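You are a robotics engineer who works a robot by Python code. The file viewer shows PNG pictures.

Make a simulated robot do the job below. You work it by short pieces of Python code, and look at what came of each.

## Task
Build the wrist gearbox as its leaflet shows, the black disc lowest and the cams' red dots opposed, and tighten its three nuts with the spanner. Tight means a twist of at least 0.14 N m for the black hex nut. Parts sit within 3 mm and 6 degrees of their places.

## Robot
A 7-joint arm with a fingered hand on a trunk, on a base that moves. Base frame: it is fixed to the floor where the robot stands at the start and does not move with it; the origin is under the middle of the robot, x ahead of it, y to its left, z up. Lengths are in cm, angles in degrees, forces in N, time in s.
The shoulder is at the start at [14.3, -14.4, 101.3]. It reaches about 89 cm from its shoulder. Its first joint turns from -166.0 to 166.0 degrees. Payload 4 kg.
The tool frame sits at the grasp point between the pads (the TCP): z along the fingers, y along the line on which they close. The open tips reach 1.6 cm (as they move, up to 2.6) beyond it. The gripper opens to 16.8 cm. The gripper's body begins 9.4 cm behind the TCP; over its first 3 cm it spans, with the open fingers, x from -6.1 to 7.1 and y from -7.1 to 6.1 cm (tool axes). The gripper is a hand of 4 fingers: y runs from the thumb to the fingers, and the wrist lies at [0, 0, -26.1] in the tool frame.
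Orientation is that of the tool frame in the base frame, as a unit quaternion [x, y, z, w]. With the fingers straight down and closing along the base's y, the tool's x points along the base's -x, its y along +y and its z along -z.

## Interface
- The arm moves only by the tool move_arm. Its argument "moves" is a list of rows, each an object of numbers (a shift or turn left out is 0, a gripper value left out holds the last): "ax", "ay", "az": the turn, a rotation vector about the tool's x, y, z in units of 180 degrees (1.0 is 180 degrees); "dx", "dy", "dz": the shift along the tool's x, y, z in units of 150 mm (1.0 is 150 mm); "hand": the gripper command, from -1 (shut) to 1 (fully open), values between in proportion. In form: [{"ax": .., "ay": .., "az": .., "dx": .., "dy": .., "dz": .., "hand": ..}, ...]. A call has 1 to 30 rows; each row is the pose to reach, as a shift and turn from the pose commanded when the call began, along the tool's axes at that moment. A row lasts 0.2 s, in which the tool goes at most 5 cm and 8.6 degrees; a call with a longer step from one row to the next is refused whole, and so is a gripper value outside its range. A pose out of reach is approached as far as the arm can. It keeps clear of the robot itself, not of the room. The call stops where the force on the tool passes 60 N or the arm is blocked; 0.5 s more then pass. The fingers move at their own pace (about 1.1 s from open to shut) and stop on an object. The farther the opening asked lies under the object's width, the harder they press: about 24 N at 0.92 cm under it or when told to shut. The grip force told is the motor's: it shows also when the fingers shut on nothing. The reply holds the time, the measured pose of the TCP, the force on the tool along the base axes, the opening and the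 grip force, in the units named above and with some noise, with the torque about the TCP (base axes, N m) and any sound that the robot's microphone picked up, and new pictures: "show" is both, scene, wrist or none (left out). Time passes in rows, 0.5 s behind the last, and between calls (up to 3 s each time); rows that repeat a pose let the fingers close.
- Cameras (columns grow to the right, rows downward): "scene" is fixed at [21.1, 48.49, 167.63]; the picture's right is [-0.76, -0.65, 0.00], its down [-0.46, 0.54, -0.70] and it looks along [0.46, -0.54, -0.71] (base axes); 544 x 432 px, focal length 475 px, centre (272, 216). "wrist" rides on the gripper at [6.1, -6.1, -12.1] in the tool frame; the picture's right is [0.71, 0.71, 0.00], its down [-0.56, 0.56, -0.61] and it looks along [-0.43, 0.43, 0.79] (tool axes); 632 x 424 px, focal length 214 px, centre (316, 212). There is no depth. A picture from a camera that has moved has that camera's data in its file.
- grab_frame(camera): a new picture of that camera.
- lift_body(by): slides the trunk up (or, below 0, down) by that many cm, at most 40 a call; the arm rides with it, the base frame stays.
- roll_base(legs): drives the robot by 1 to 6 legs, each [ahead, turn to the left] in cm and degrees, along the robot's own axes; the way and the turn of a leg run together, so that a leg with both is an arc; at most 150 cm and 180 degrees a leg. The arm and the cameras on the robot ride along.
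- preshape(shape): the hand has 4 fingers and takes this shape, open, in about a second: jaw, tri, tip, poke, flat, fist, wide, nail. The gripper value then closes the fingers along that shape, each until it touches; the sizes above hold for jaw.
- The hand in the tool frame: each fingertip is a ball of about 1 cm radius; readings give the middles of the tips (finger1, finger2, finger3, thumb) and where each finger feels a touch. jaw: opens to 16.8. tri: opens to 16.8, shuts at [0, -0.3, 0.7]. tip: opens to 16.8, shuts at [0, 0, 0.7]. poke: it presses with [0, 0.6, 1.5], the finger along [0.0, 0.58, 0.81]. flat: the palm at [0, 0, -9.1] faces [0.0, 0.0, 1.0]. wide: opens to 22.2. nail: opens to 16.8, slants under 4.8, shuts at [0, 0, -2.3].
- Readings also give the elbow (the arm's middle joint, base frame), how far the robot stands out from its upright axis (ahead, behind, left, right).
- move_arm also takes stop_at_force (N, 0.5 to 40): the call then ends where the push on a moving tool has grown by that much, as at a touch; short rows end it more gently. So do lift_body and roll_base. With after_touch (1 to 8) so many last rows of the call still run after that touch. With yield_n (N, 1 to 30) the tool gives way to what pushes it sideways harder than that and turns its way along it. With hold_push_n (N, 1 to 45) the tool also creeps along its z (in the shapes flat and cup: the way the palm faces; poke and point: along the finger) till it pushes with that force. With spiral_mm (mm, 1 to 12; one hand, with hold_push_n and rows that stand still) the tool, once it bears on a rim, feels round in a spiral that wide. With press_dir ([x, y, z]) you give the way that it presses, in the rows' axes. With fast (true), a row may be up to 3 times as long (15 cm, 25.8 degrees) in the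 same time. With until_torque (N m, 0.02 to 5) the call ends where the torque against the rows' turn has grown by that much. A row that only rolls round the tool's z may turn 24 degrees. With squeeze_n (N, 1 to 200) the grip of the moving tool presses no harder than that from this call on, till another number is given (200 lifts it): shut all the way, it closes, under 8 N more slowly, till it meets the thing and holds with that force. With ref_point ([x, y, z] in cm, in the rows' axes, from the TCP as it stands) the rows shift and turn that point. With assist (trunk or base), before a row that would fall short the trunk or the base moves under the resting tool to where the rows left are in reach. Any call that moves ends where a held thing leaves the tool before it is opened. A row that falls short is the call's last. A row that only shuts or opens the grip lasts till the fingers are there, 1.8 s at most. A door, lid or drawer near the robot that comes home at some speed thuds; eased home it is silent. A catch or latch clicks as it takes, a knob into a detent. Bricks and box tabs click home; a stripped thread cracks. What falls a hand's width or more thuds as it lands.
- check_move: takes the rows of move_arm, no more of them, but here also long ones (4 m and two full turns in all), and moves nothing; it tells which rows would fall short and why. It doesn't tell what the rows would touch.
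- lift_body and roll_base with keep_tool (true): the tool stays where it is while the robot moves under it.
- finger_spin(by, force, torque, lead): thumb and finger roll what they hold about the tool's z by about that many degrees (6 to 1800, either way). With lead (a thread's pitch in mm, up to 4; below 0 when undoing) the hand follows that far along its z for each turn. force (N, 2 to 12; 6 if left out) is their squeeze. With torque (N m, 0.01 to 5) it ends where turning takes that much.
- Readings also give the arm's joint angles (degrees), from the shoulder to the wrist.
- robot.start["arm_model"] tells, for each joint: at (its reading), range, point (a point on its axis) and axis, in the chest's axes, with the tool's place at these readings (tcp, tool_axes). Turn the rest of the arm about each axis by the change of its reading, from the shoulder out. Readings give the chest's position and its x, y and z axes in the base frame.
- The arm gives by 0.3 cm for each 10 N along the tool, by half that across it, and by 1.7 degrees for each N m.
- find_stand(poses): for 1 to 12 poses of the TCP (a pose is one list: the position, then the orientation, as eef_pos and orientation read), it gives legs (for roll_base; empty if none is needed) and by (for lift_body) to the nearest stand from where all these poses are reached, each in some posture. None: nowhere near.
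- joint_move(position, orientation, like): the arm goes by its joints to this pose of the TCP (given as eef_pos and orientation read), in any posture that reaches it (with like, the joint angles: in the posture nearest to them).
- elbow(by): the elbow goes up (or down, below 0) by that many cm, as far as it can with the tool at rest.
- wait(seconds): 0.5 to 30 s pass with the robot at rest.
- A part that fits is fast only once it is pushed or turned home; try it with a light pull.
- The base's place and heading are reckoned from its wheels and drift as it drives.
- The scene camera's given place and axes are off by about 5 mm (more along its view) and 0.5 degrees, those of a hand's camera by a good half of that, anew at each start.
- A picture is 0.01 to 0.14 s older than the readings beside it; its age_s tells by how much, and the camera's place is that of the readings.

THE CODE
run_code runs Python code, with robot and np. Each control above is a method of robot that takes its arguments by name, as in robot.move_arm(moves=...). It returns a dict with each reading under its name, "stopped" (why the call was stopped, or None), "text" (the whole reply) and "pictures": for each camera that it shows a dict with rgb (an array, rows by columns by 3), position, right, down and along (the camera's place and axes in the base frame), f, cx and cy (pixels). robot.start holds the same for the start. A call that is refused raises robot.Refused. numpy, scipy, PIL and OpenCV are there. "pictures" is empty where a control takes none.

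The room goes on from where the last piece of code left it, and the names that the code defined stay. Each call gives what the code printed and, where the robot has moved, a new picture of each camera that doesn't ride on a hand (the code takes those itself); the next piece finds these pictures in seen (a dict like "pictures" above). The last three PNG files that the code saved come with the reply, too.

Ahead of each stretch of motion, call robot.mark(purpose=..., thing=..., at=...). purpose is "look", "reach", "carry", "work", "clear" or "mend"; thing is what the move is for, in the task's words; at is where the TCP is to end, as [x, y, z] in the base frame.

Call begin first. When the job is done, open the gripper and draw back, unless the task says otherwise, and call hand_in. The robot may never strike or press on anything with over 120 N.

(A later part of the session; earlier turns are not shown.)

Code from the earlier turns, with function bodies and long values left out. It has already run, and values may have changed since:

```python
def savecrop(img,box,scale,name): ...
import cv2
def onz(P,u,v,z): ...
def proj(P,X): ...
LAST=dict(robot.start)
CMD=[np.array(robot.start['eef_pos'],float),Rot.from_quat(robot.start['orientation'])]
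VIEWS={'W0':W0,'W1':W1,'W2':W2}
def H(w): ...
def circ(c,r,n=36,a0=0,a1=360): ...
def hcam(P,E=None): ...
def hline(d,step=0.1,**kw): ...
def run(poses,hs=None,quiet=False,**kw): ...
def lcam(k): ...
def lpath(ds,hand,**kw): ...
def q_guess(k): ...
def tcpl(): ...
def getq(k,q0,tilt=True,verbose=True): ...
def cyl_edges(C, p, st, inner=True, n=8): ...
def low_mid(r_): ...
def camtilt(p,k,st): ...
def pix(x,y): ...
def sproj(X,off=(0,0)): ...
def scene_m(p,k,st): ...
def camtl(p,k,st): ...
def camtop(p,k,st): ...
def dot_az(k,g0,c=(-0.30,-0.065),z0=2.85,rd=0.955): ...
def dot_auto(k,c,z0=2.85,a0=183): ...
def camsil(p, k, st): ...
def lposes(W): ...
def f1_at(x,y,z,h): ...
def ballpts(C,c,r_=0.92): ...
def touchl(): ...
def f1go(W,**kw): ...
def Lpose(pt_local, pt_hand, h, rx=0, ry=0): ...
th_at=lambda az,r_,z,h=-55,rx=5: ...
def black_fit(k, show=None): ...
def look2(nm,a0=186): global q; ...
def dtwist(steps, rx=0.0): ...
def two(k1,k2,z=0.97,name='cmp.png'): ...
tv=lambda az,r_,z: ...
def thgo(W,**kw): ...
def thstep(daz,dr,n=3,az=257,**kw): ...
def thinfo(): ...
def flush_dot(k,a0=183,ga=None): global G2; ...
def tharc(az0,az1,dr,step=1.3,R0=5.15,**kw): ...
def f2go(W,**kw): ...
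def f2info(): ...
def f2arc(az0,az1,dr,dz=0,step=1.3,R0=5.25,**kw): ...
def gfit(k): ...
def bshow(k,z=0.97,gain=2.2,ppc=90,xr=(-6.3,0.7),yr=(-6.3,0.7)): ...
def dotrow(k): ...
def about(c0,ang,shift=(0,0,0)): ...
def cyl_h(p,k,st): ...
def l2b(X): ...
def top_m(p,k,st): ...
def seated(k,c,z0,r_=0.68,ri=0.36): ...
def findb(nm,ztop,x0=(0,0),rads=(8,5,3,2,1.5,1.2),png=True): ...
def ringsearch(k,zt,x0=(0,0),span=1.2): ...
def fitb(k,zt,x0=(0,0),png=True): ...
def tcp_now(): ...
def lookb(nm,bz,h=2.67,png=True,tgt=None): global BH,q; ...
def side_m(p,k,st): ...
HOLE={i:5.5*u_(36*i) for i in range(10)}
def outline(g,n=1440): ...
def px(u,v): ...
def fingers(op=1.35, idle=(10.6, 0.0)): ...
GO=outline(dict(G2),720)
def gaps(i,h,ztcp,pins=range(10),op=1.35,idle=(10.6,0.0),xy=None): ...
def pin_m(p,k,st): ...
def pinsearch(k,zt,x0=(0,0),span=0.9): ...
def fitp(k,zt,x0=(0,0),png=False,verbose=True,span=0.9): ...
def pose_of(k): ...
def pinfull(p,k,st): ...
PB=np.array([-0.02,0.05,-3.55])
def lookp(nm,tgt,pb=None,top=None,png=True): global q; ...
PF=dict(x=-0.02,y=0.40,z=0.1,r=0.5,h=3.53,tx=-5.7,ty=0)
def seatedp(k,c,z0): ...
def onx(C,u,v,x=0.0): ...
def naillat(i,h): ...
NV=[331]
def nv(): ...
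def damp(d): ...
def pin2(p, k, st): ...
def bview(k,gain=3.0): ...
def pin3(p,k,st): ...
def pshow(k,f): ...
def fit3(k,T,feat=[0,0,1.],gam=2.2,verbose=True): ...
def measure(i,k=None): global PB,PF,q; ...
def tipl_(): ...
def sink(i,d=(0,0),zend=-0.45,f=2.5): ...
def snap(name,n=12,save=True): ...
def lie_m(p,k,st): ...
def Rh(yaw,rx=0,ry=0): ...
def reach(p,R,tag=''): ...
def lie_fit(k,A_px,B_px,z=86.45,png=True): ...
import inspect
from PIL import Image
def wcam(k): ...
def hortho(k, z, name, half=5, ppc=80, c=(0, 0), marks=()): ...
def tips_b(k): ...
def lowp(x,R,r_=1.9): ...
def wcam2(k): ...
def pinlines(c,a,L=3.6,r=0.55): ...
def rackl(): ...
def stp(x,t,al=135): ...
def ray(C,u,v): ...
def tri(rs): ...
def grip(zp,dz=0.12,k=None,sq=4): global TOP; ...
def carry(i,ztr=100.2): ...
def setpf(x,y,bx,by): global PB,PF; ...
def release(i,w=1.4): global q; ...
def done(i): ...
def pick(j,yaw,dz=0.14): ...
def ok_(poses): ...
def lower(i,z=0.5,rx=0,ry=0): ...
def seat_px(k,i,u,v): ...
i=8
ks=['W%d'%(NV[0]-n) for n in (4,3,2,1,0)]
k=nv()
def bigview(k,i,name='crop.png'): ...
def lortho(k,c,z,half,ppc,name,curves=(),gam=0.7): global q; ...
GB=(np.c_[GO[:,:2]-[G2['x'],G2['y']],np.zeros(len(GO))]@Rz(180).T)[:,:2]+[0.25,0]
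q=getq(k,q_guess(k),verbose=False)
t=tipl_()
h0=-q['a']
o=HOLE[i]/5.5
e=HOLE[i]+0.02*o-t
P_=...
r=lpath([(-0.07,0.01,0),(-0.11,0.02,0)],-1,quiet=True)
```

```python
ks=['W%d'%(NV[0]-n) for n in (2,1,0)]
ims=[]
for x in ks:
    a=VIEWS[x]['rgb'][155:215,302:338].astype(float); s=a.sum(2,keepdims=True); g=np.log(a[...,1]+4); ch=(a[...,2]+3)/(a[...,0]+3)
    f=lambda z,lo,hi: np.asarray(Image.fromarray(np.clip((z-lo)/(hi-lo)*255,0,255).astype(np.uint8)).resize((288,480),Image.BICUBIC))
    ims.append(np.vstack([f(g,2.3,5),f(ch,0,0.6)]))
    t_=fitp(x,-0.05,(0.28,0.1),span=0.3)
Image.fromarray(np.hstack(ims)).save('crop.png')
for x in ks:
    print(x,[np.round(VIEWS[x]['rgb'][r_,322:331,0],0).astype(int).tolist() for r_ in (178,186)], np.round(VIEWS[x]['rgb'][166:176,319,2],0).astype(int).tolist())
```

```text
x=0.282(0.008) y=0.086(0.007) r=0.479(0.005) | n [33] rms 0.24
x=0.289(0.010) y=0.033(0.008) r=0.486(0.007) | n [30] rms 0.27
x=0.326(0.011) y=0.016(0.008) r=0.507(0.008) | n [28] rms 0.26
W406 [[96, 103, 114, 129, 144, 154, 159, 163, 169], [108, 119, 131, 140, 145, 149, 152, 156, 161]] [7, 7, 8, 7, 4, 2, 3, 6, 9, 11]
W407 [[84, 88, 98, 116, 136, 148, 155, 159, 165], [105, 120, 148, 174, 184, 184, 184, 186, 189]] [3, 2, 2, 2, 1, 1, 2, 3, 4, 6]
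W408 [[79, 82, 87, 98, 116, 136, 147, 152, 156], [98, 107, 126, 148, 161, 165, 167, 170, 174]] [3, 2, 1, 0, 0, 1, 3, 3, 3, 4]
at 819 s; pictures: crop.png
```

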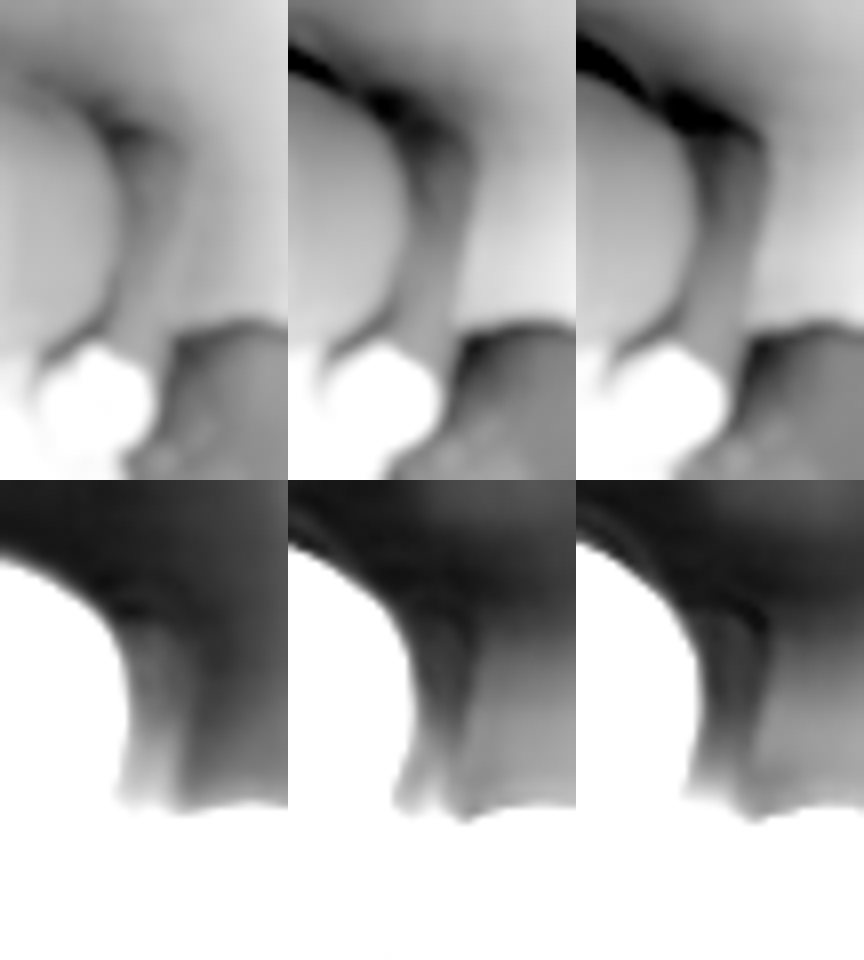

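```python
r=lpath([(0,0,-0.12*n) for n in range(1,7)],-1,stop_at_force=2.5,quiet=True); print(r['stopped'],r['ft_force'])
b=lookp(nv(),HOLE[i],png=False); bigview('W%d'%NV[0],i); print(LAST['ft_force'],LAST.get('touch')); t_=fitp('W%d'%NV[0],-0.05,(0.28,0.1),span=0.3)
```

```text
t 820.3 pos [64.97, -24.85, 93.64] yaw 39.4 tilt 8.6 F [0.0, 0.4, 0.2] T [-0.03, 0.0, -0.02] w 0.83 ff 2.8 stop stopped in row 3: the force on the tool changed by as much as was asked; the commanded pose now lies on the row's line, as far along as the tool got q [82.1, -69.5, -6.8, 136.2, -9.5, 44.8, -133.4]
    touch: [-, [0.04, 0.48, 0.71], -, [-0.15, -0.92, 0.86]]
    joints allow a turn about the tool's z of: [310.0, -40.0]
    stops so far: 2, the hardest at 87 N
    stopped in row 3: the force on the tool changed by as much as was asked; the commanded pose now lies on the row's line, as far along as the tool got
   tips [[11.07, 0.03, -0.27], [-0.01, 1.3, 0.7], [-10.93, -0.02, -0.23], [0.05, -1.53, 0.76]]
stopped in row 3: the force on the tool changed by as much as was asked; the commanded pose now lies on the row's line, as far along as the tool got [0.0, 0.4, 0.2]
tcp local [ 2.13 -5.32  3.82] h 130.2 tilt -0.1 8.2 tip local [ 1.75 -5.2   0.12] off [0.05 0.04]
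[0.0, 0.4, 0.2] [None, [0.04, 0.48, 0.71], None, [-0.15, -0.92, 0.86]]
x=0.307(0.012) y=0.065(0.008) r=0.476(0.008) | n [26] rms 0.28
at 820 s; pictures: scene, crop.png
```

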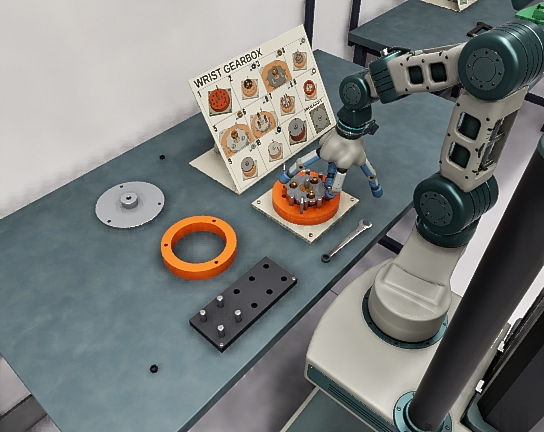

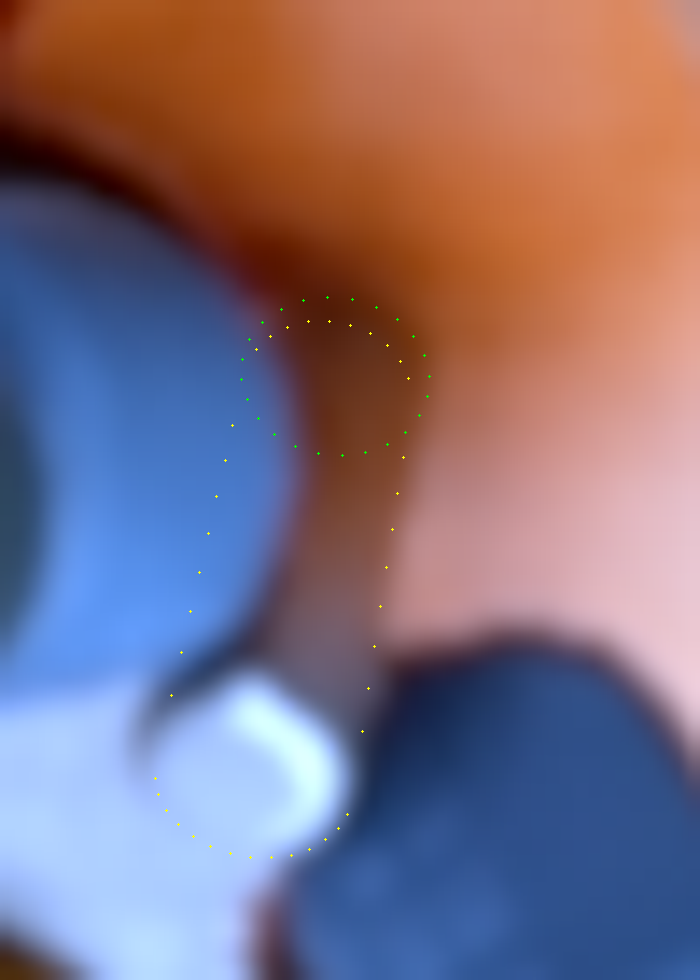

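```python
z=release(i,1.35)
```

```text
w 1.24 None []
x=0.824(0.043) y=0.634(0.013) r=0.403(0.013) | n [10] rms 0.28
top on the axis at z 3.63, side miss 0.01
at 821 s; pictures: scene, crop.png
```

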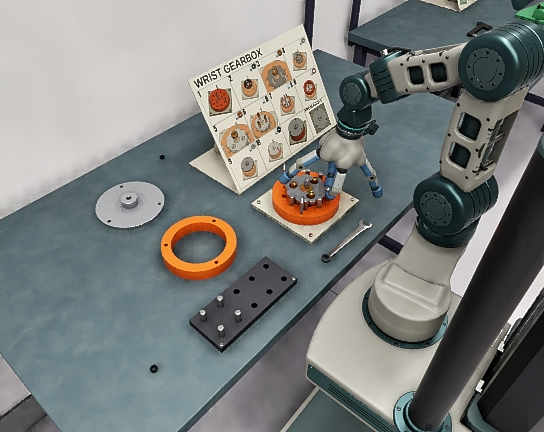

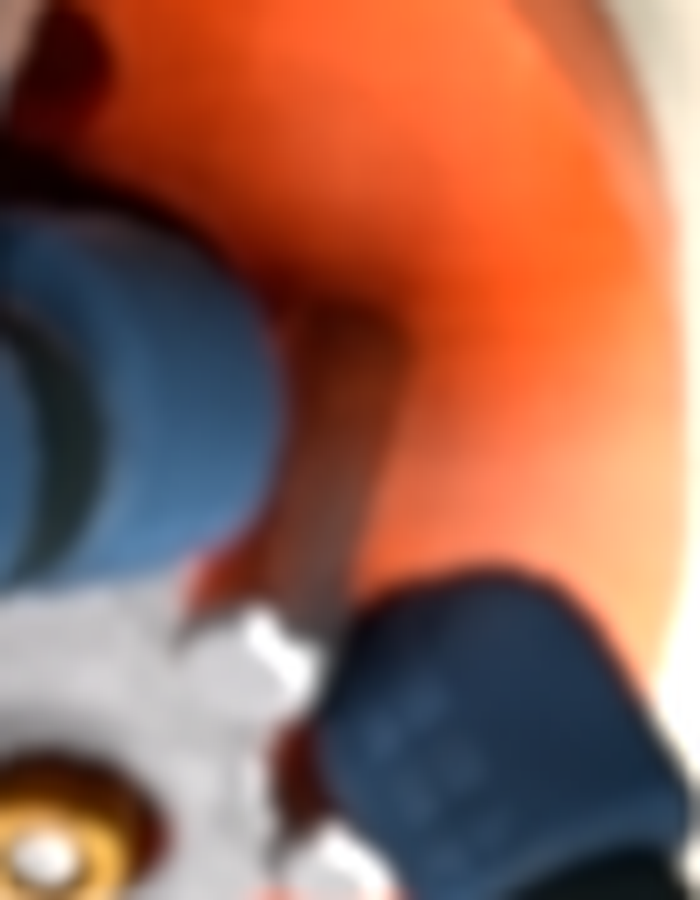

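```python
k='W%d'%NV[0]; C=lcam(k); X=onz(C,311.5,206.5,3.6); print('top',X-HOLE[i],tcpl())
robot.mark(purpose='mend',thing='pin',at=list(map(float,l2b(np.array([X[0],X[1],3.9])))))
ax=np.array([X[0],X[1]-0.04,3.2])
P_=[Lpose(ax+[0,0,dz],np.array([0,0.12,-0.68]),h,ry=ry) for dz,h,ry in [(0.08,128,-6),(0.12,125,-3),(0.08,122,-1),(0.06,122,0)]]
r=run(P_,[H(1.9)]*4,quiet=True,squeeze_n=200); assert not r['stopped']; print(LAST.get('touch'),LAST['ft_force'],LAST['fingertips'])
k=nv(); snap(k,16,save=False); q=getq(k,q_guess(k),verbose=False); print(tcpl(),-q['a'])
t_=fitp(k,3.62-tcpl()[2],(0,0.15),span=0.5)
savecrop(np.clip(VIEWS[k]['rgb']*1.1,0,255),(286,140,356,230),10,'crop.png')
```

```text
top [-0.16  0.23  3.6 ] [ 2.05 -5.4   3.82]
None [0.3, 0.0, -0.5] [[12.46, -0.03, -1.17], [-0.01, 1.89, 0.77], [-12.37, -0.1, -1.22], [0.09, -1.83, 0.55]]
[ 1.65 -4.9   3.99] 121.73546570596726
x=0.005(0.010) y=0.178(0.009) r=0.458(0.007) | n [27] rms 0.23
at 822 s; pictures: scene, crop.png
```

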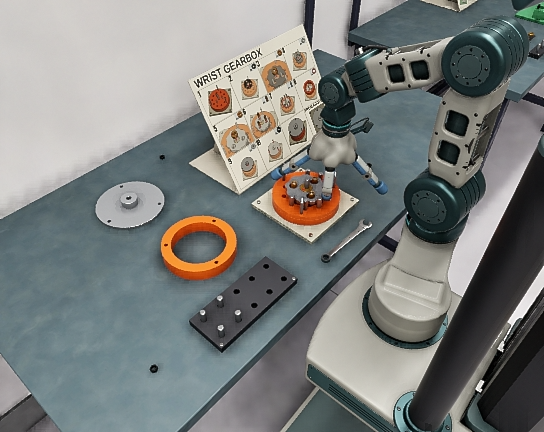

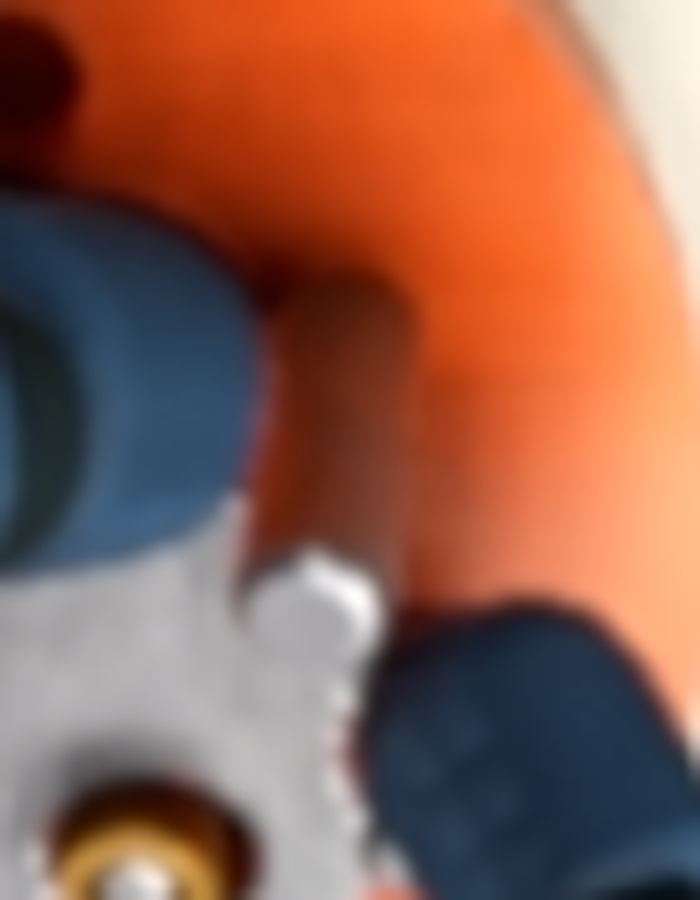

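```python
r=hline((-0.05,0.0,-0.13),step=0.1,quiet=True)
r=run([(CMD[0].copy(),CMD[1])]*2,[-1,-1],squeeze_n=4,quiet=True); print(LAST['finger_force'],LAST.get('touch'),LAST['ft_force'])
k=nv(); snap(k,16,save=False); q=getq(k,q_guess(k),verbose=False); print(tcpl())
TOP['z']=3.62-tcpl()[2]; t_=fitp(k,TOP['z'],(0.05,0.15),span=0.4); TOP.update(x=t_['x'],y=t_['y'],x0=-0.4,y0=0.1)
fa=fit3(k,TOP,[0,0,1.]); fb=fit3(k,TOP,[1.,0,0]); print(TOP)
setpf(t_['x'],t_['y'],fb['bx'],fb['by']); print(PF['tx'],PF['ty'],(tipl_()-HOLE[i]).round(2)); bigview(k,i)
```

```text
3.4 [None, [0.0, 0.63, 0.66], None, [0.08, -0.62, 0.72]] [0.3, -0.3, 2.1]
[ 1.61 -5.02  3.84]
x=0.061(0.007) y=0.187(0.007) r=0.461(0.005) | n [33] rms 0.23
x=0.057(0.033) y=0.189(0.032) bx=-0.534(0.041) by=-0.015(0.060) | n [14] rms 0.26
x=0.053(0.031) y=0.191(0.030) bx=-0.547(0.012) by=-0.015(0.020) | n [22] rms 0.16
{'x': np.float64(0.06109205013324829), 'y': np.float64(0.18665467931154353), 'z': np.float64(-0.21849446834683084), 'x0': -0.4, 'y0': 0.1}
-3.244927653889115 9.787716709739987 [ 0.2  -0.23 -0.06]
at 824 s; pictures: scene, crop.png
```

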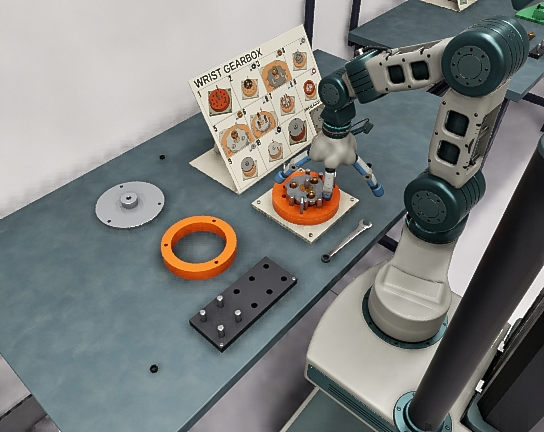

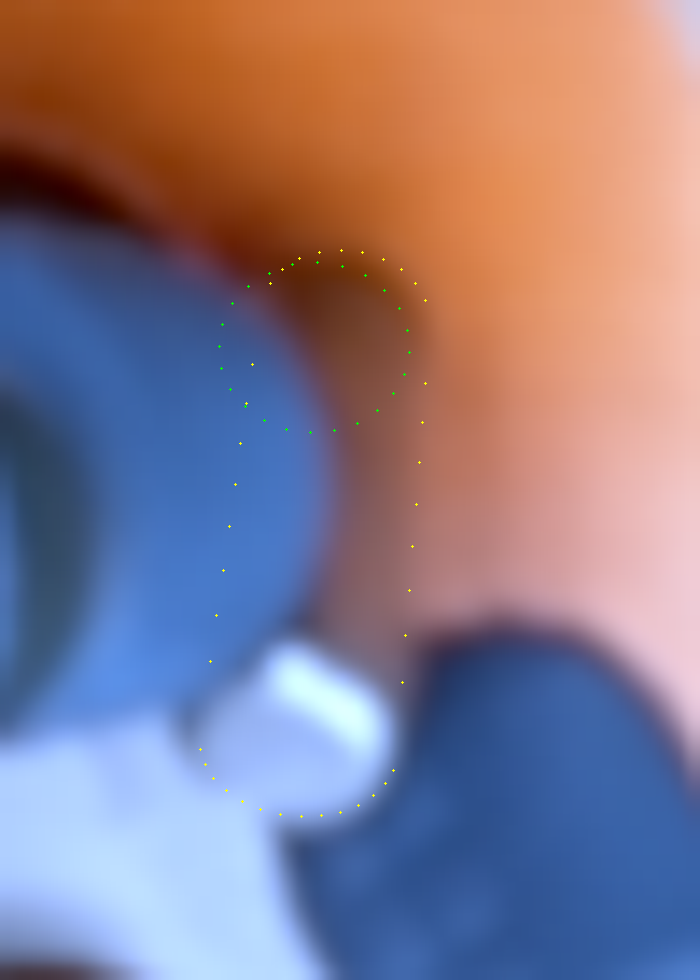

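```python
t=tipl_(); h0=-q['a']; o=HOLE[i]/5.5
P_=[Lpose(t+[0,0,z_]+f*(HOLE[i]-t)*[1,1,0],PB,h0+dh,ry=ry) for z_,f,dh,ry in [(0.15,0,0,-1),(0.45,0,2,-4),(0.8,0,5,-7),(1.1,0.2,8,-9.5),(1.25,0.3,9,-10.5)]]
r=run(P_,[-1]*len(P_),quiet=True); assert not r['stopped']; print(LAST['ft_force'],LAST.get('touch'))
k=nv(); snap(k,16,save=False); q=getq(k,q_guess(k),verbose=False); print(tcpl(),-q['a'])
t_=fitp(k,TOP['z'],(0.05,0.15),span=0.4); TOP.update(x=t_['x'],y=t_['y'],x0=-0.5,y0=0.05)
fa=fit3(k,TOP,[0,0,1.]); fb=fit3(k,TOP,[1.,0,0]); print(TOP)
setpf(t_['x'],t_['y'],fb['bx'],fb['by']); print(PF['tx'],PF['ty'],(tipl_()-HOLE[i]).round(2)); bigview(k,i)
```

```text
[0.0, -0.6, -0.6] [None, [0.04, 0.59, 0.71], None, [0.15, -0.67, 0.69]]
[ 1.97 -5.52  5.07] 130.9688560581632
x=0.041(0.008) y=0.197(0.007) r=0.443(0.005) | n [35] rms 0.24
x=0.043(0.031) y=0.194(0.030) bx=-0.526(0.013) by=0.048(0.019) | n [20] rms 0.10
x=0.023(0.031) y=0.214(0.030) bx=-0.569(0.013) by=-0.026(0.019) | n [22] rms 0.18
{'x': np.float64(0.04090398706170401), 'y': np.float64(0.19696429769196622), 'z': np.float64(-0.21849446834683084), 'x0': -0.5, 'y0': 0.05}
-3.584019111180201 9.80812049737435 [ 0.19 -0.15  1.13]
at 826 s; pictures: scene, crop.png
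```

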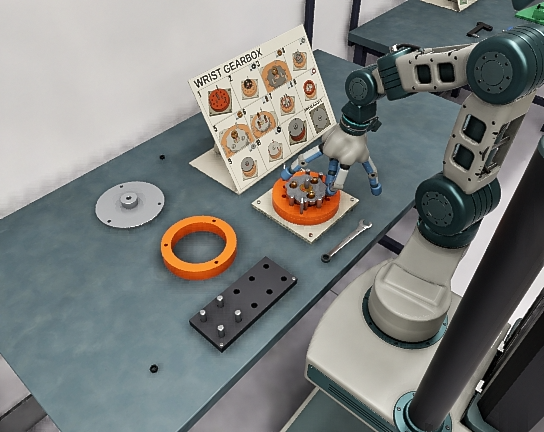

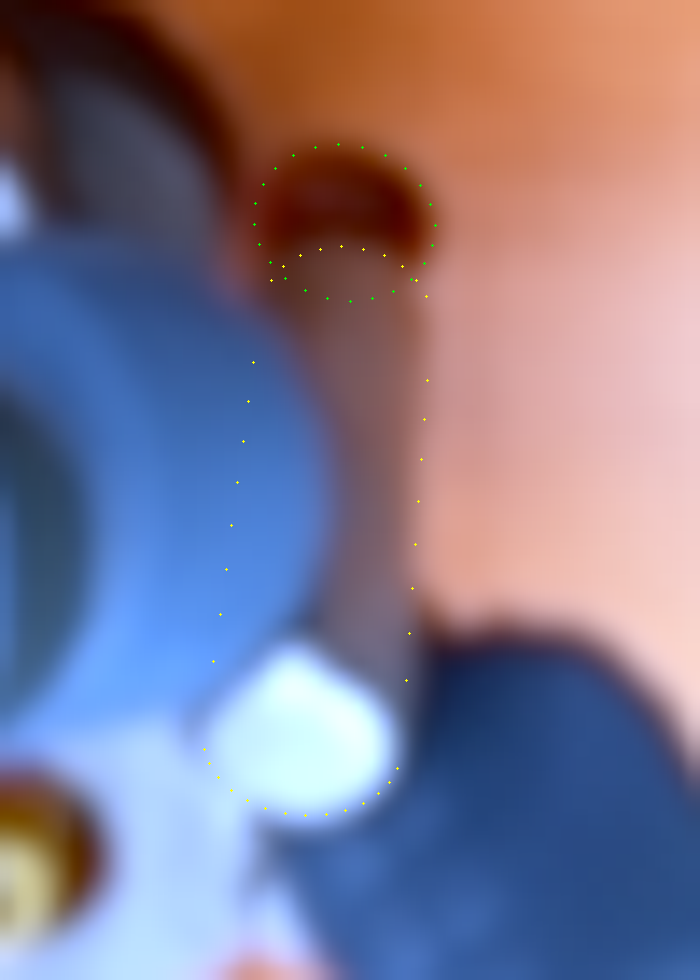

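```python
setpf(0.04,0.2,-0.548,0.01); t=tipl_(); e=HOLE[i]-t; d=damp(e[:2]); print(e,d); h0=-q['a']
P_=[Lpose(np.array([*(t[:2]+d*f),z_]),PB,h0,rx=rx,ry=ry) for z_,f,rx,ry in [(0.85,0.3,0.5,-10.7),(0.6,0.7,1.0,-11),(0.45,1,1.3,-11.2),(0.4,1.05,1.3,-11.2)]]
r=run(P_,[-1]*len(P_),quiet=True); assert not r['stopped']
b=lookp(nv(),HOLE[i],png=False); k='W%d'%NV[0]; bigview(k,i); print(LAST['ft_force'],LAST.get('touch')); t_=fitp(k,TOP['z'],(0.05,0.15),span=0.4); fa=fit3(k,TOP,[0,0,1.]); fb=fit3(k,TOP,[1.,0,0])
```

```text
[-0.15  0.16 -1.14] [-0.09  0.09]
tcp local [ 2.09 -5.36  4.39] h 130.9 tilt -1.4 11.0 tip local [ 1.87 -5.27  0.46] off [ 0.17 -0.04]
[0.1, -0.8, -0.4] [None, [-0.06, 0.64, 0.7], None, [0.15, -0.54, 0.68]]
x=0.051(0.008) y=0.197(0.007) r=0.441(0.005) | n [35] rms 0.26
x=0.043(0.031) y=0.184(0.029) bx=-0.857(0.026) by=-0.158(0.033) | n [18] rms 0.21
x=0.034(0.031) y=0.204(0.029) bx=-0.573(0.017) by=0.050(0.019) | n [18] rms 0.12
at 826 s; pictures: scene, crop.png
```

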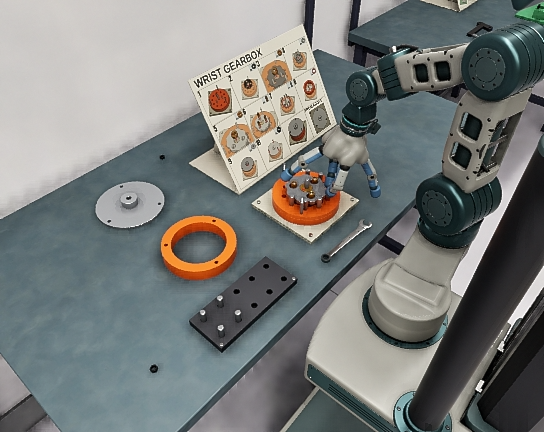

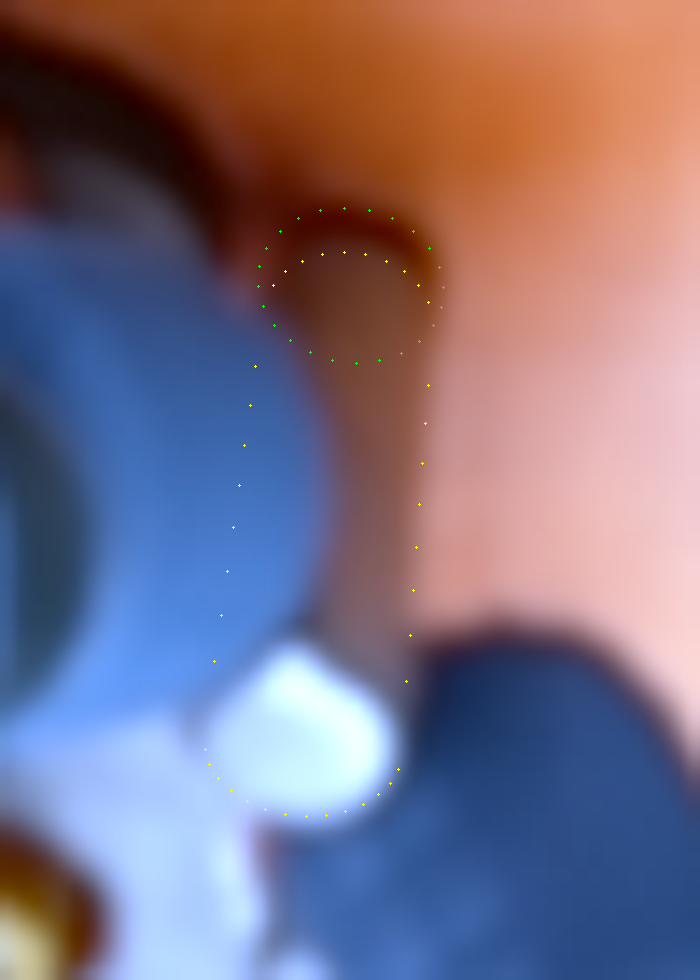

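```python
r=lpath([(-0.08,0.0,-0.05),(-0.15,0.0,-0.1)],-1,quiet=True)
b=lookp(nv(),HOLE[i],png=False); k='W%d'%NV[0]; bigview(k,i); print(LAST['ft_force'],LAST.get('touch')); t_=fitp(k,TOP['z'],(0.05,0.15),span=0.4); fb=fit3(k,TOP,[1.,0,0])
```

```text
tcp local [ 1.96 -5.38  4.27] h 130.9 tilt -1.4 11.0 tip local [ 1.74 -5.29  0.34] off [ 0.04 -0.06]
[0.1, 0.0, 0.3] [None, [-0.04, 0.6, 0.71], None, [0.05, -0.56, 0.66]]
x=0.046(0.008) y=0.196(0.006) r=0.447(0.005) | n [36] rms 0.23
x=0.042(0.031) y=0.196(0.029) bx=-0.545(0.016) by=0.029(0.019) | n [18] rms 0.11
at 827 s; pictures: scene, crop.png
```

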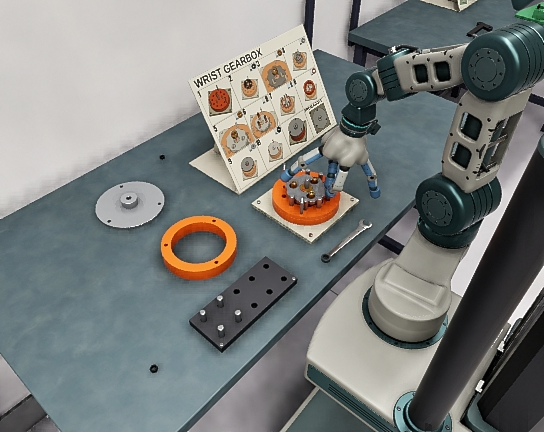

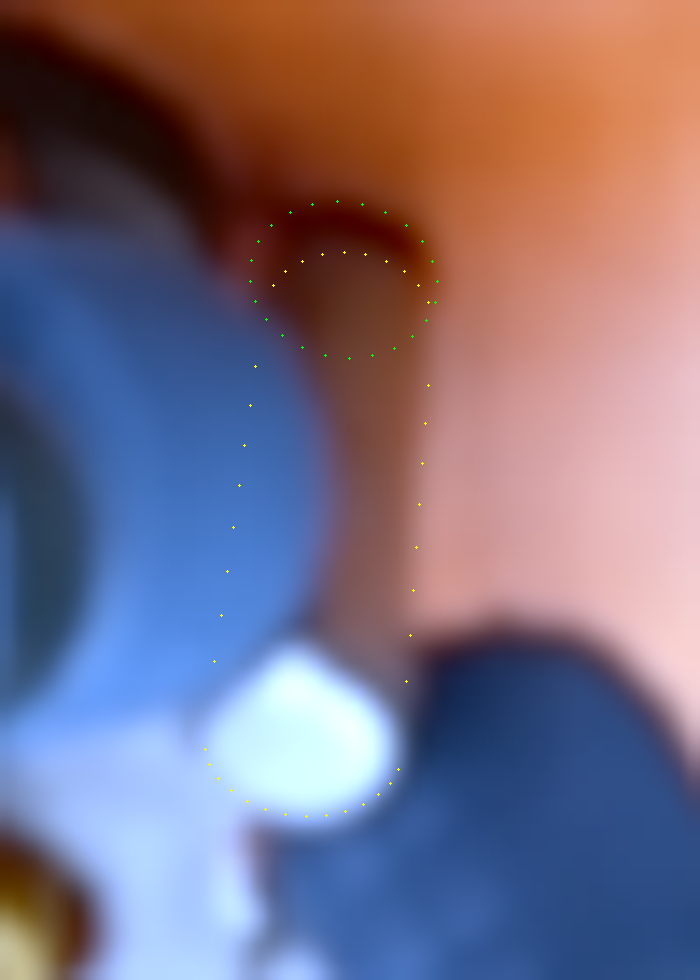

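```python
r=lpath([(-0.01,0.03,-0.12*n) for n in range(1,8)],-1,stop_at_force=2.5,quiet=True); print(r['stopped'],r['ft_force'])
b=lookp(nv(),HOLE[i],png=False); k='W%d'%NV[0]; bigview(k,i); print(LAST['ft_force'],LAST.get('touch')); t_=fitp(k,TOP['z'],(0.05,0.15),span=0.4)
```

```text
None [-0.7, -0.6, 2.2]
tcp local [ 1.91 -5.33  3.51] h 130.8 tilt -1.3 11.1 tip local [ 1.69 -5.24 -0.42] off [-0.01 -0.01]
[-0.7, -0.6, 2.2] [None, [-0.02, 0.54, 0.68], None, [-0.04, -0.87, 0.83]]
x=0.048(0.007) y=0.225(0.006) r=0.442(0.005) | n [36] rms 0.19
at 829 s; pictures: scene, crop.png
```

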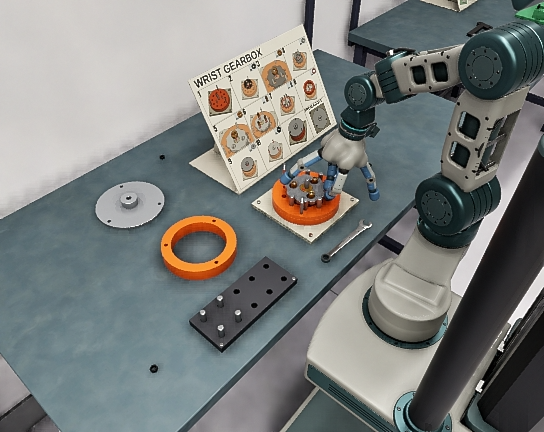

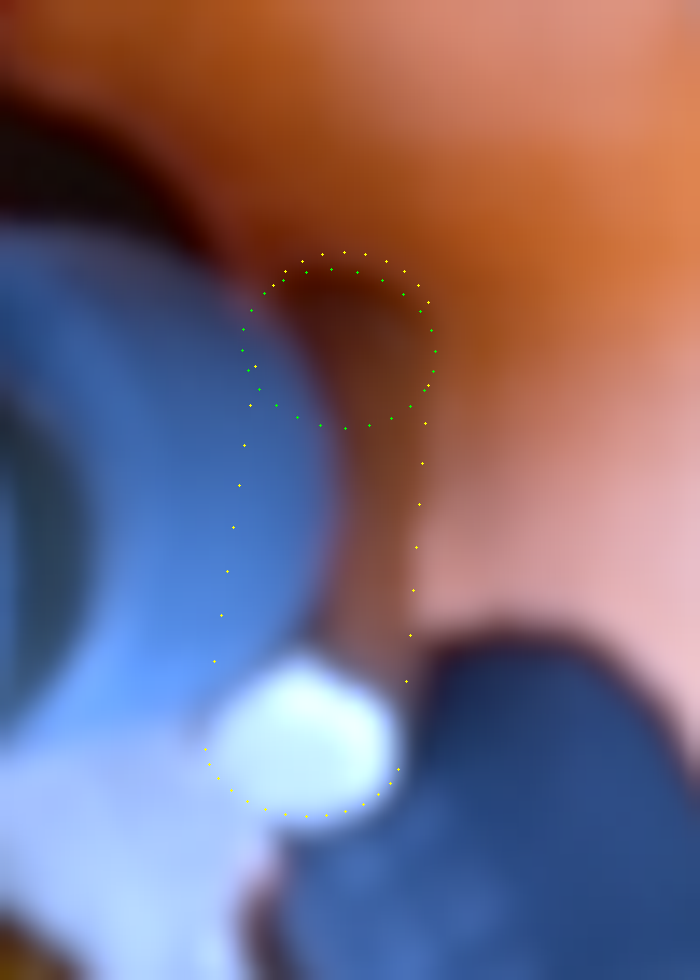

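```python
z=release(i,1.35)
```

```text
w 1.41 [None, None, None, [-0.38, -1.71, 1.4]] []
x=0.073(0.008) y=0.278(0.008) r=0.438(0.006) | n [35] rms 0.27
top on the axis at z 2.88, side miss 0.18
at 830 s; pictures: scene, crop.png
```

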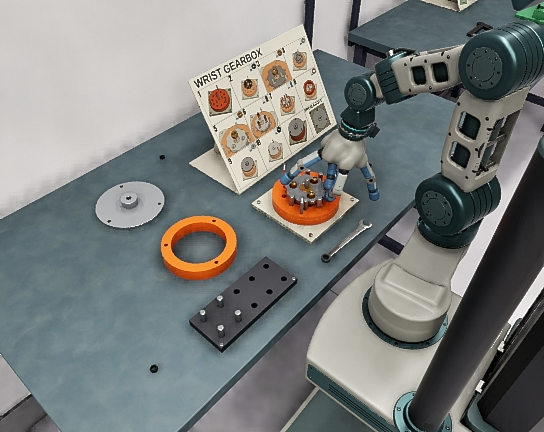

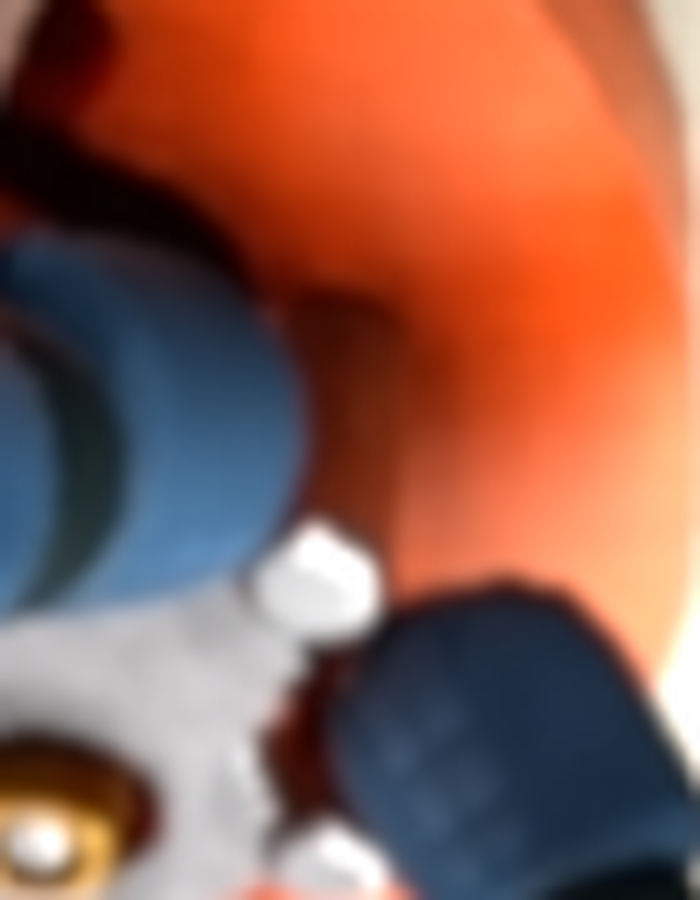

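```python
done(8); ZP=89.98; YT=0.2
exec(inspect.getsource(grip).replace("b['x']-0.02","b['x']-0.0")) if False else None
src_pick=inspect.getsource(pick).replace("(p0+[0,0,1.7],CMD[1])","(p0+[0,0,1.7],CMD[1]*Rot.from_rotvec(0.35*(CMD[1].inv()*Rdown(y0)).as_rotvec()))")
exec(src_pick)
k=pick(7,-45,0.1)
i=9; carry(i); measure(i)
```

```text
x=0.345(0.010) y=0.031(0.009) r=0.532(0.007) | n [33] rms 0.29
x=0.094(0.008) y=0.162(0.008) r=0.550(0.006) | n [34] rms 0.29
x=0.111(0.009) y=0.253(0.008) r=0.536(0.006) | n [33] rms 0.29
w 0.87 ff 3.7 [None, [0.01, 0.59, 0.6], None, [-0.11, -0.62, 0.7]] [[11.11, 0.03, -0.29], [0.06, 1.39, 0.71], [-11.07, 0.01, -0.18], [0.03, -1.24, 0.64]] top {'x': 0.11, 'y': 0.25, 'z': -0.09, 'x0': 0.09, 'y0': 0.21}
w 0.87 ff 3.6 [None, [-0.03, 0.69, 0.59], None, [0.0, -0.51, 0.75]] [76.9, -68.2, -3.5, 126.1, -0.2, 57.0, 21.9]
blue 0.11 0.01 n14 red 0.01 0.26 n22
tilt -1.9 0.0 PB [ 0.04  0.19 -3.77] tip from hole [-0.31 -0.07  2.69]
at 842 s; pictures: scene, hover.png
```

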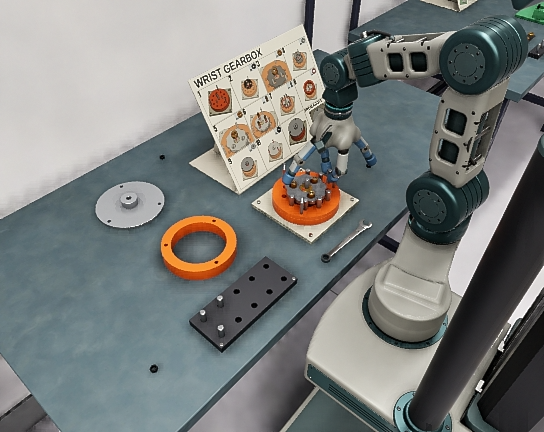

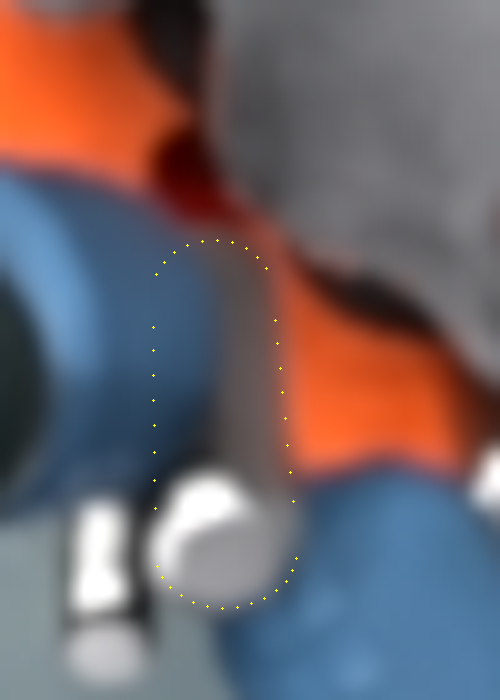

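```python
k='W%d'%NV[0]; t_=fitp(k,TOP['z'],(0.1,0.2),span=0.4); TOP.update(x=t_['x'],y=t_['y']); fb=fit3(k,TOP,[1.,0,0])
setpf(t_['x'],t_['y'],fb['bx'],fb['by']); print(PF['tx'],PF['ty'],(tipl_()-HOLE[i]).round(2))
def chanview(k,i,name='crop.png'):
    C=lcam(k); ims=[]
    for ch,g in ((0,1.0),(2,2.0)):
        im=np.asarray(Image.fromarray(np.clip(VIEWS[k]['rgb'][155:215,300:340,ch]*g,0,255).astype(np.uint8)).resize((560,840),Image.BICUBIC).convert('RGB')).copy()
        for L,col in ((proj(C,circ((HOLE[i][0],HOLE[i][1],0),0.565,24)[0]),(0,255,0)),(proj(hcam(VIEWS[k]),cyl_edges(hcam(VIEWS[k]),PF,None,inner=False)[0]),(255,255,0))):
            for u,v in L: cv2.circle(im,(int(round((u-300+0.5)*14)),int(round((v-155+0.5)*14))),1,col,-1)
        ims.append(im)
    Image.fromarray(np.hstack(ims)).save(name)
chanview(k,i)
```

```text
x=0.060(0.008) y=0.234(0.008) r=0.484(0.006) | n [34] rms 0.32
x=-0.006(0.029) y=0.287(0.032) bx=0.016(0.012) by=0.259(0.020) | n [22] rms 0.23
0.4012783509984271 0.7015444331950721 [-0.3   0.    2.69]
at 842 s; pictures: crop.png
```

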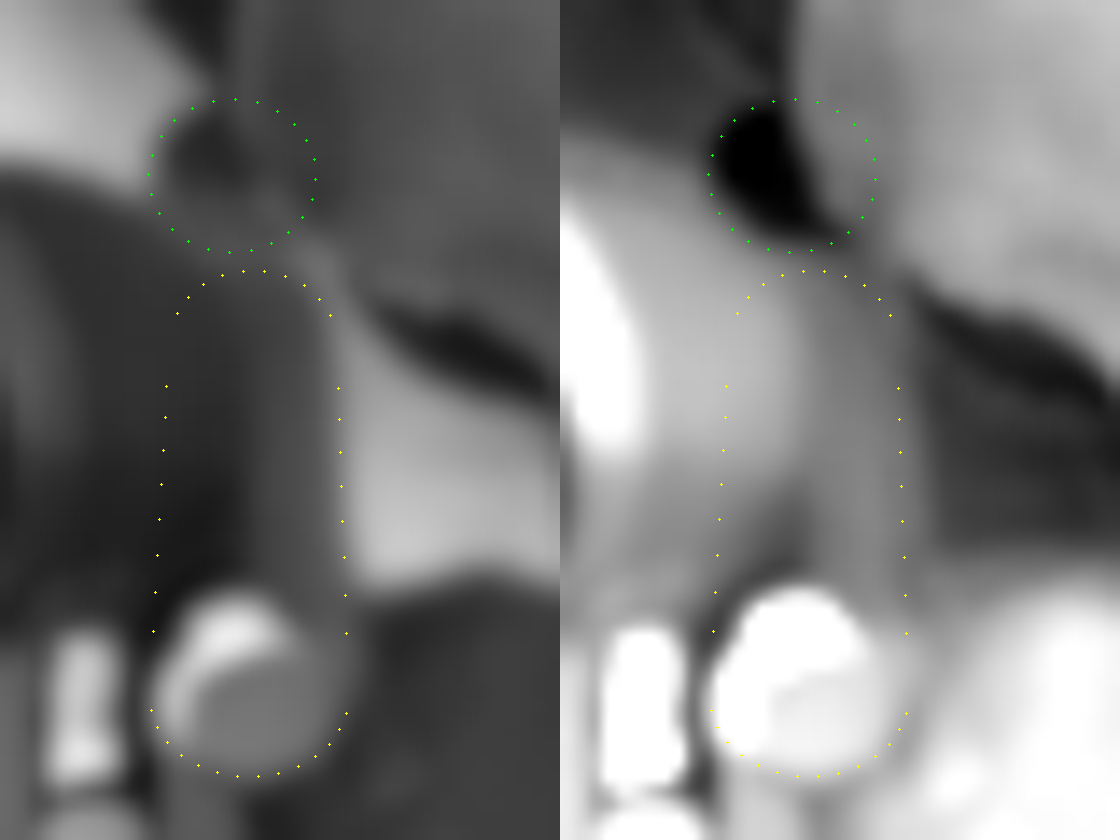

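```python
def align(i,z=2.25,out=0.05):
    t=tipl_(); e=HOLE[i]*(1+out/5.5)-t; d=np.where(abs(e[:2])<0.12,0.7*e[:2],e[:2]-0.04*np.sign(e[:2]))
    r=lpath([(*(d*0.7),(z-t[2])*0.4),(*d,z-t[2])],-1,quiet=True); assert not r['stopped']
    b=lookp(nv(),HOLE[i],png=False); chanview('W%d'%NV[0],i); return b
b=align(i)
```

```text
tcp local [ 4.31 -3.56  5.97] h -28.0 tilt -0.4 -0.3 tip local [ 4.44 -3.31  2.21] off [-0.01 -0.07]
at 842 s; pictures: scene, crop.png
```

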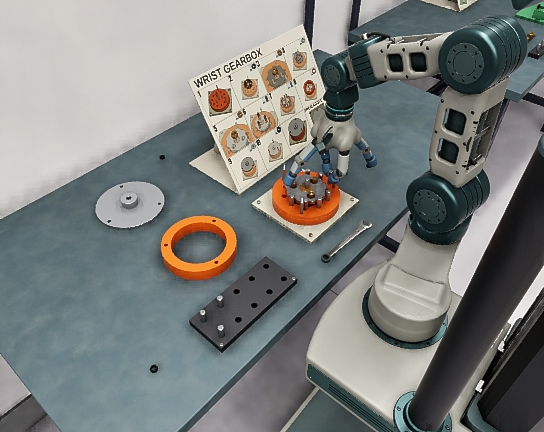

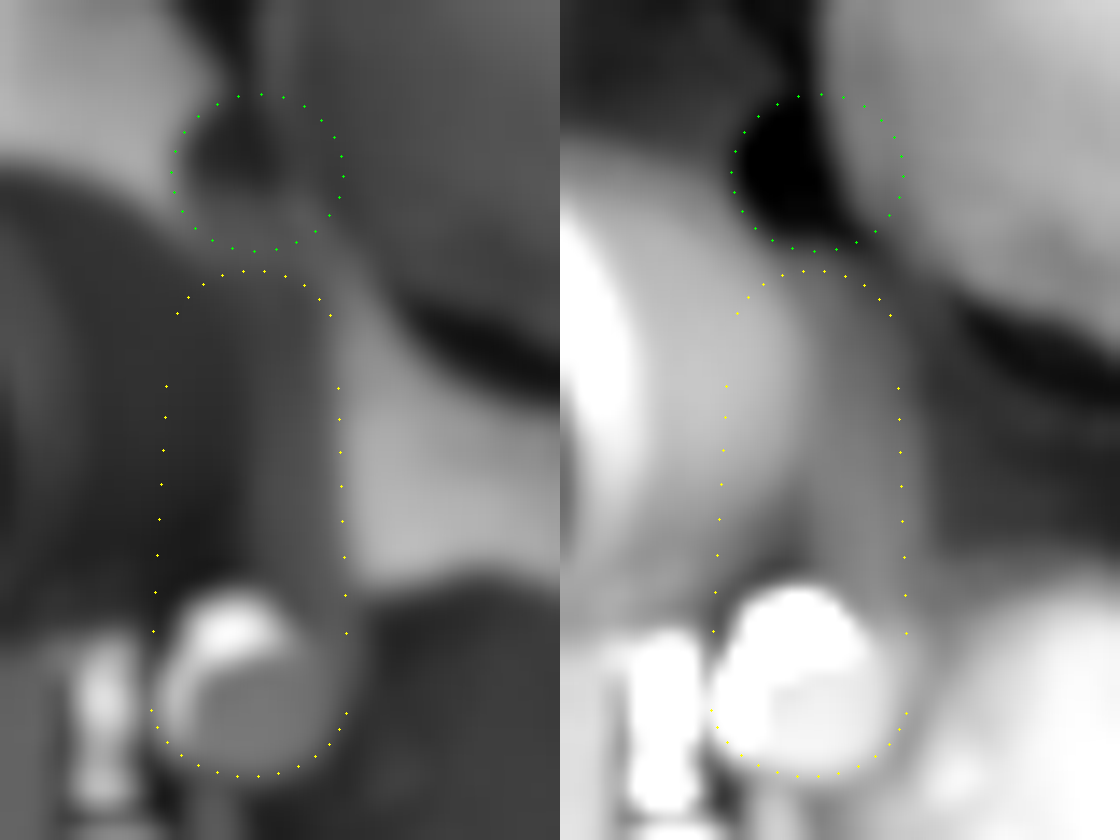

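```python
def down(i,d=(0,0),z=0.4):
    z0=tipl_()[2]; zs=np.linspace(z0,z,7)[1:]
    r=lpath([(d[0],d[1],z_-z0) for z_ in zs],-1,quiet=True,stop_at_force=2.8); print(r['stopped'],r['ft_force'],LAST.get('touch'))
    b=lookp(nv(),HOLE[i],png=False); k='W%d'%NV[0]; chanview(k,i); t_=fitp(k,TOP['z'],(PF['x'],PF['y']),span=0.3); return b
b=down(i,(0.03,0.03))
```

```text
None [-0.3, -0.5, -0.5] [None, [-0.06, 0.78, 0.56], None, [-0.03, -0.52, 0.74]]
tcp local [ 4.38 -3.5   4.24] h -28.0 tilt -0.4 -0.4 tip local [ 4.51 -3.25  0.47] off [ 0.06 -0.01]
x=0.067(0.008) y=0.245(0.008) r=0.489(0.006) | n [30] rms 0.23
at 844 s; pictures: scene, crop.png
```

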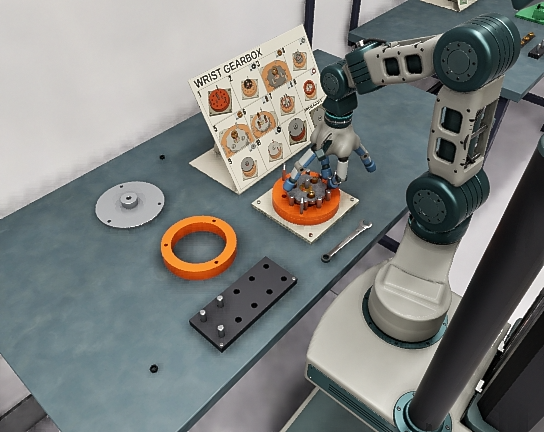

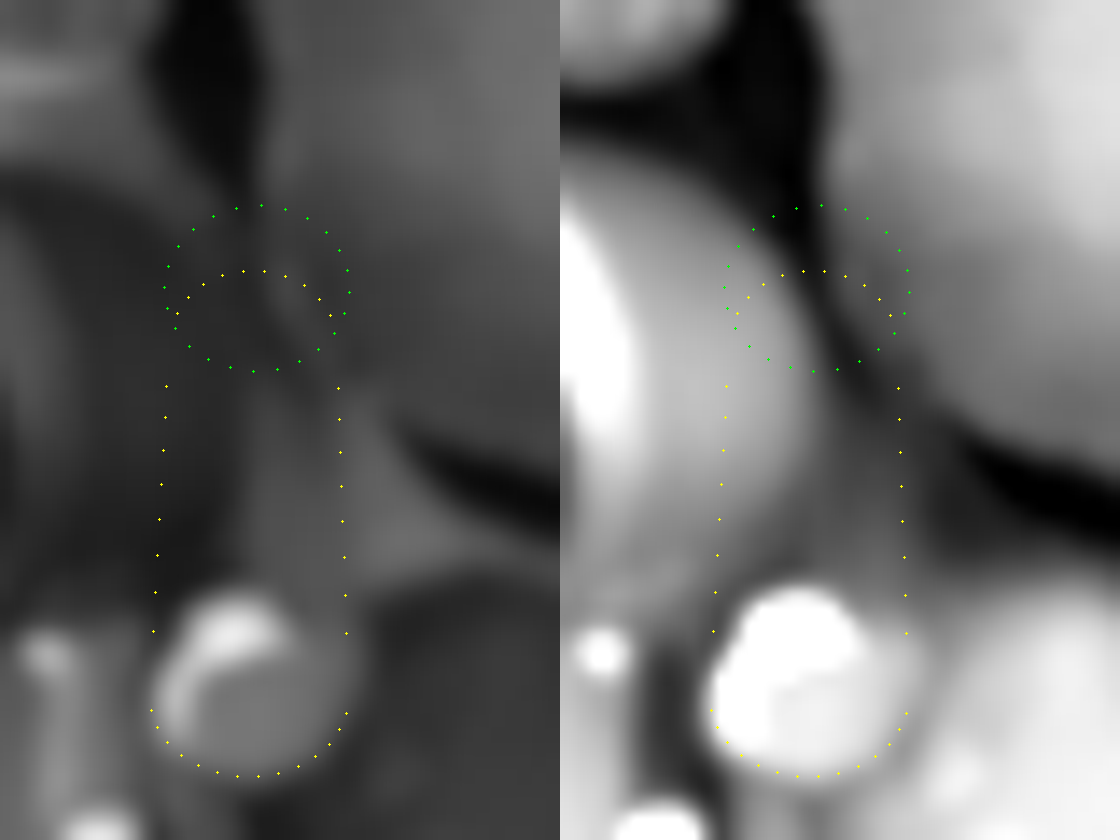

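```python
def sink(i,d=(0,0),zend=-0.45,f=2.5):
    z0=tipl_()[2]; zs=list(np.arange(z0-0.18,zend-0.01,-0.13))
    r=lpath([(d[0],d[1],z-z0) for z in zs],-1,stop_at_force=f,quiet=True); print('stop:',bool(r['stopped']),'F',r['ft_force'],r.get('touch'))
    b=lookp(nv(),HOLE[i],png=False); k='W%d'%NV[0]; chanview(k,i); t_=fitp(k,TOP['z'],(PF['x'],PF['y']),span=0.3); print('top moved %.2f %.2f'%(t_['x']-PF['x'],t_['y']-PF['y'])); return b
b=sink(i,(-0.025,0))
```

```text
t 845.8 pos [66.97, -27.16, 93.37] yaw -118.7 tilt 0.4 F [0.0, 0.0, -0.8] T [-0.02, 0.01, 0.0] w 0.92 ff 4.0 stop stopped in row 6: the force on the tool changed by as much as was asked; the commanded pose now lies on the row's line, as far along as the tool got q [76.9, -67.6, -0.3, 129.0, -0.1, 50.9, 21.2]
    touch: [-, [-0.02, 0.62, 0.58], -, [0.14, -0.57, 0.67]]
    joints allow a turn about the tool's z of: [160.0, -190.0]
    stops so far: 2, the hardest at 87 N
    stopped in row 6: the force on the tool changed by as much as was asked; the commanded pose now lies on the row's line, as far along as the tool got
   tips [[10.72, 0.02, -0.04], [0.01, 1.35, 0.6], [-10.67, -0.08, 0.01], [-0.02, -1.4, 0.7]]
stop: True F [0.0, 0.0, -0.8] [None, [-0.02, 0.62, 0.58], None, [0.14, -0.57, 0.67]]
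tcp local [ 4.39 -3.52  3.65] h -28.0 tilt -0.4 -0.4 tip local [ 4.52 -3.26 -0.12] off [ 0.07 -0.03]
x=0.056(0.008) y=0.134(0.009) r=0.487(0.006) | n [32] rms 0.32
top moved -0.00 -0.10
at 846 s; pictures: scene, crop.png
```

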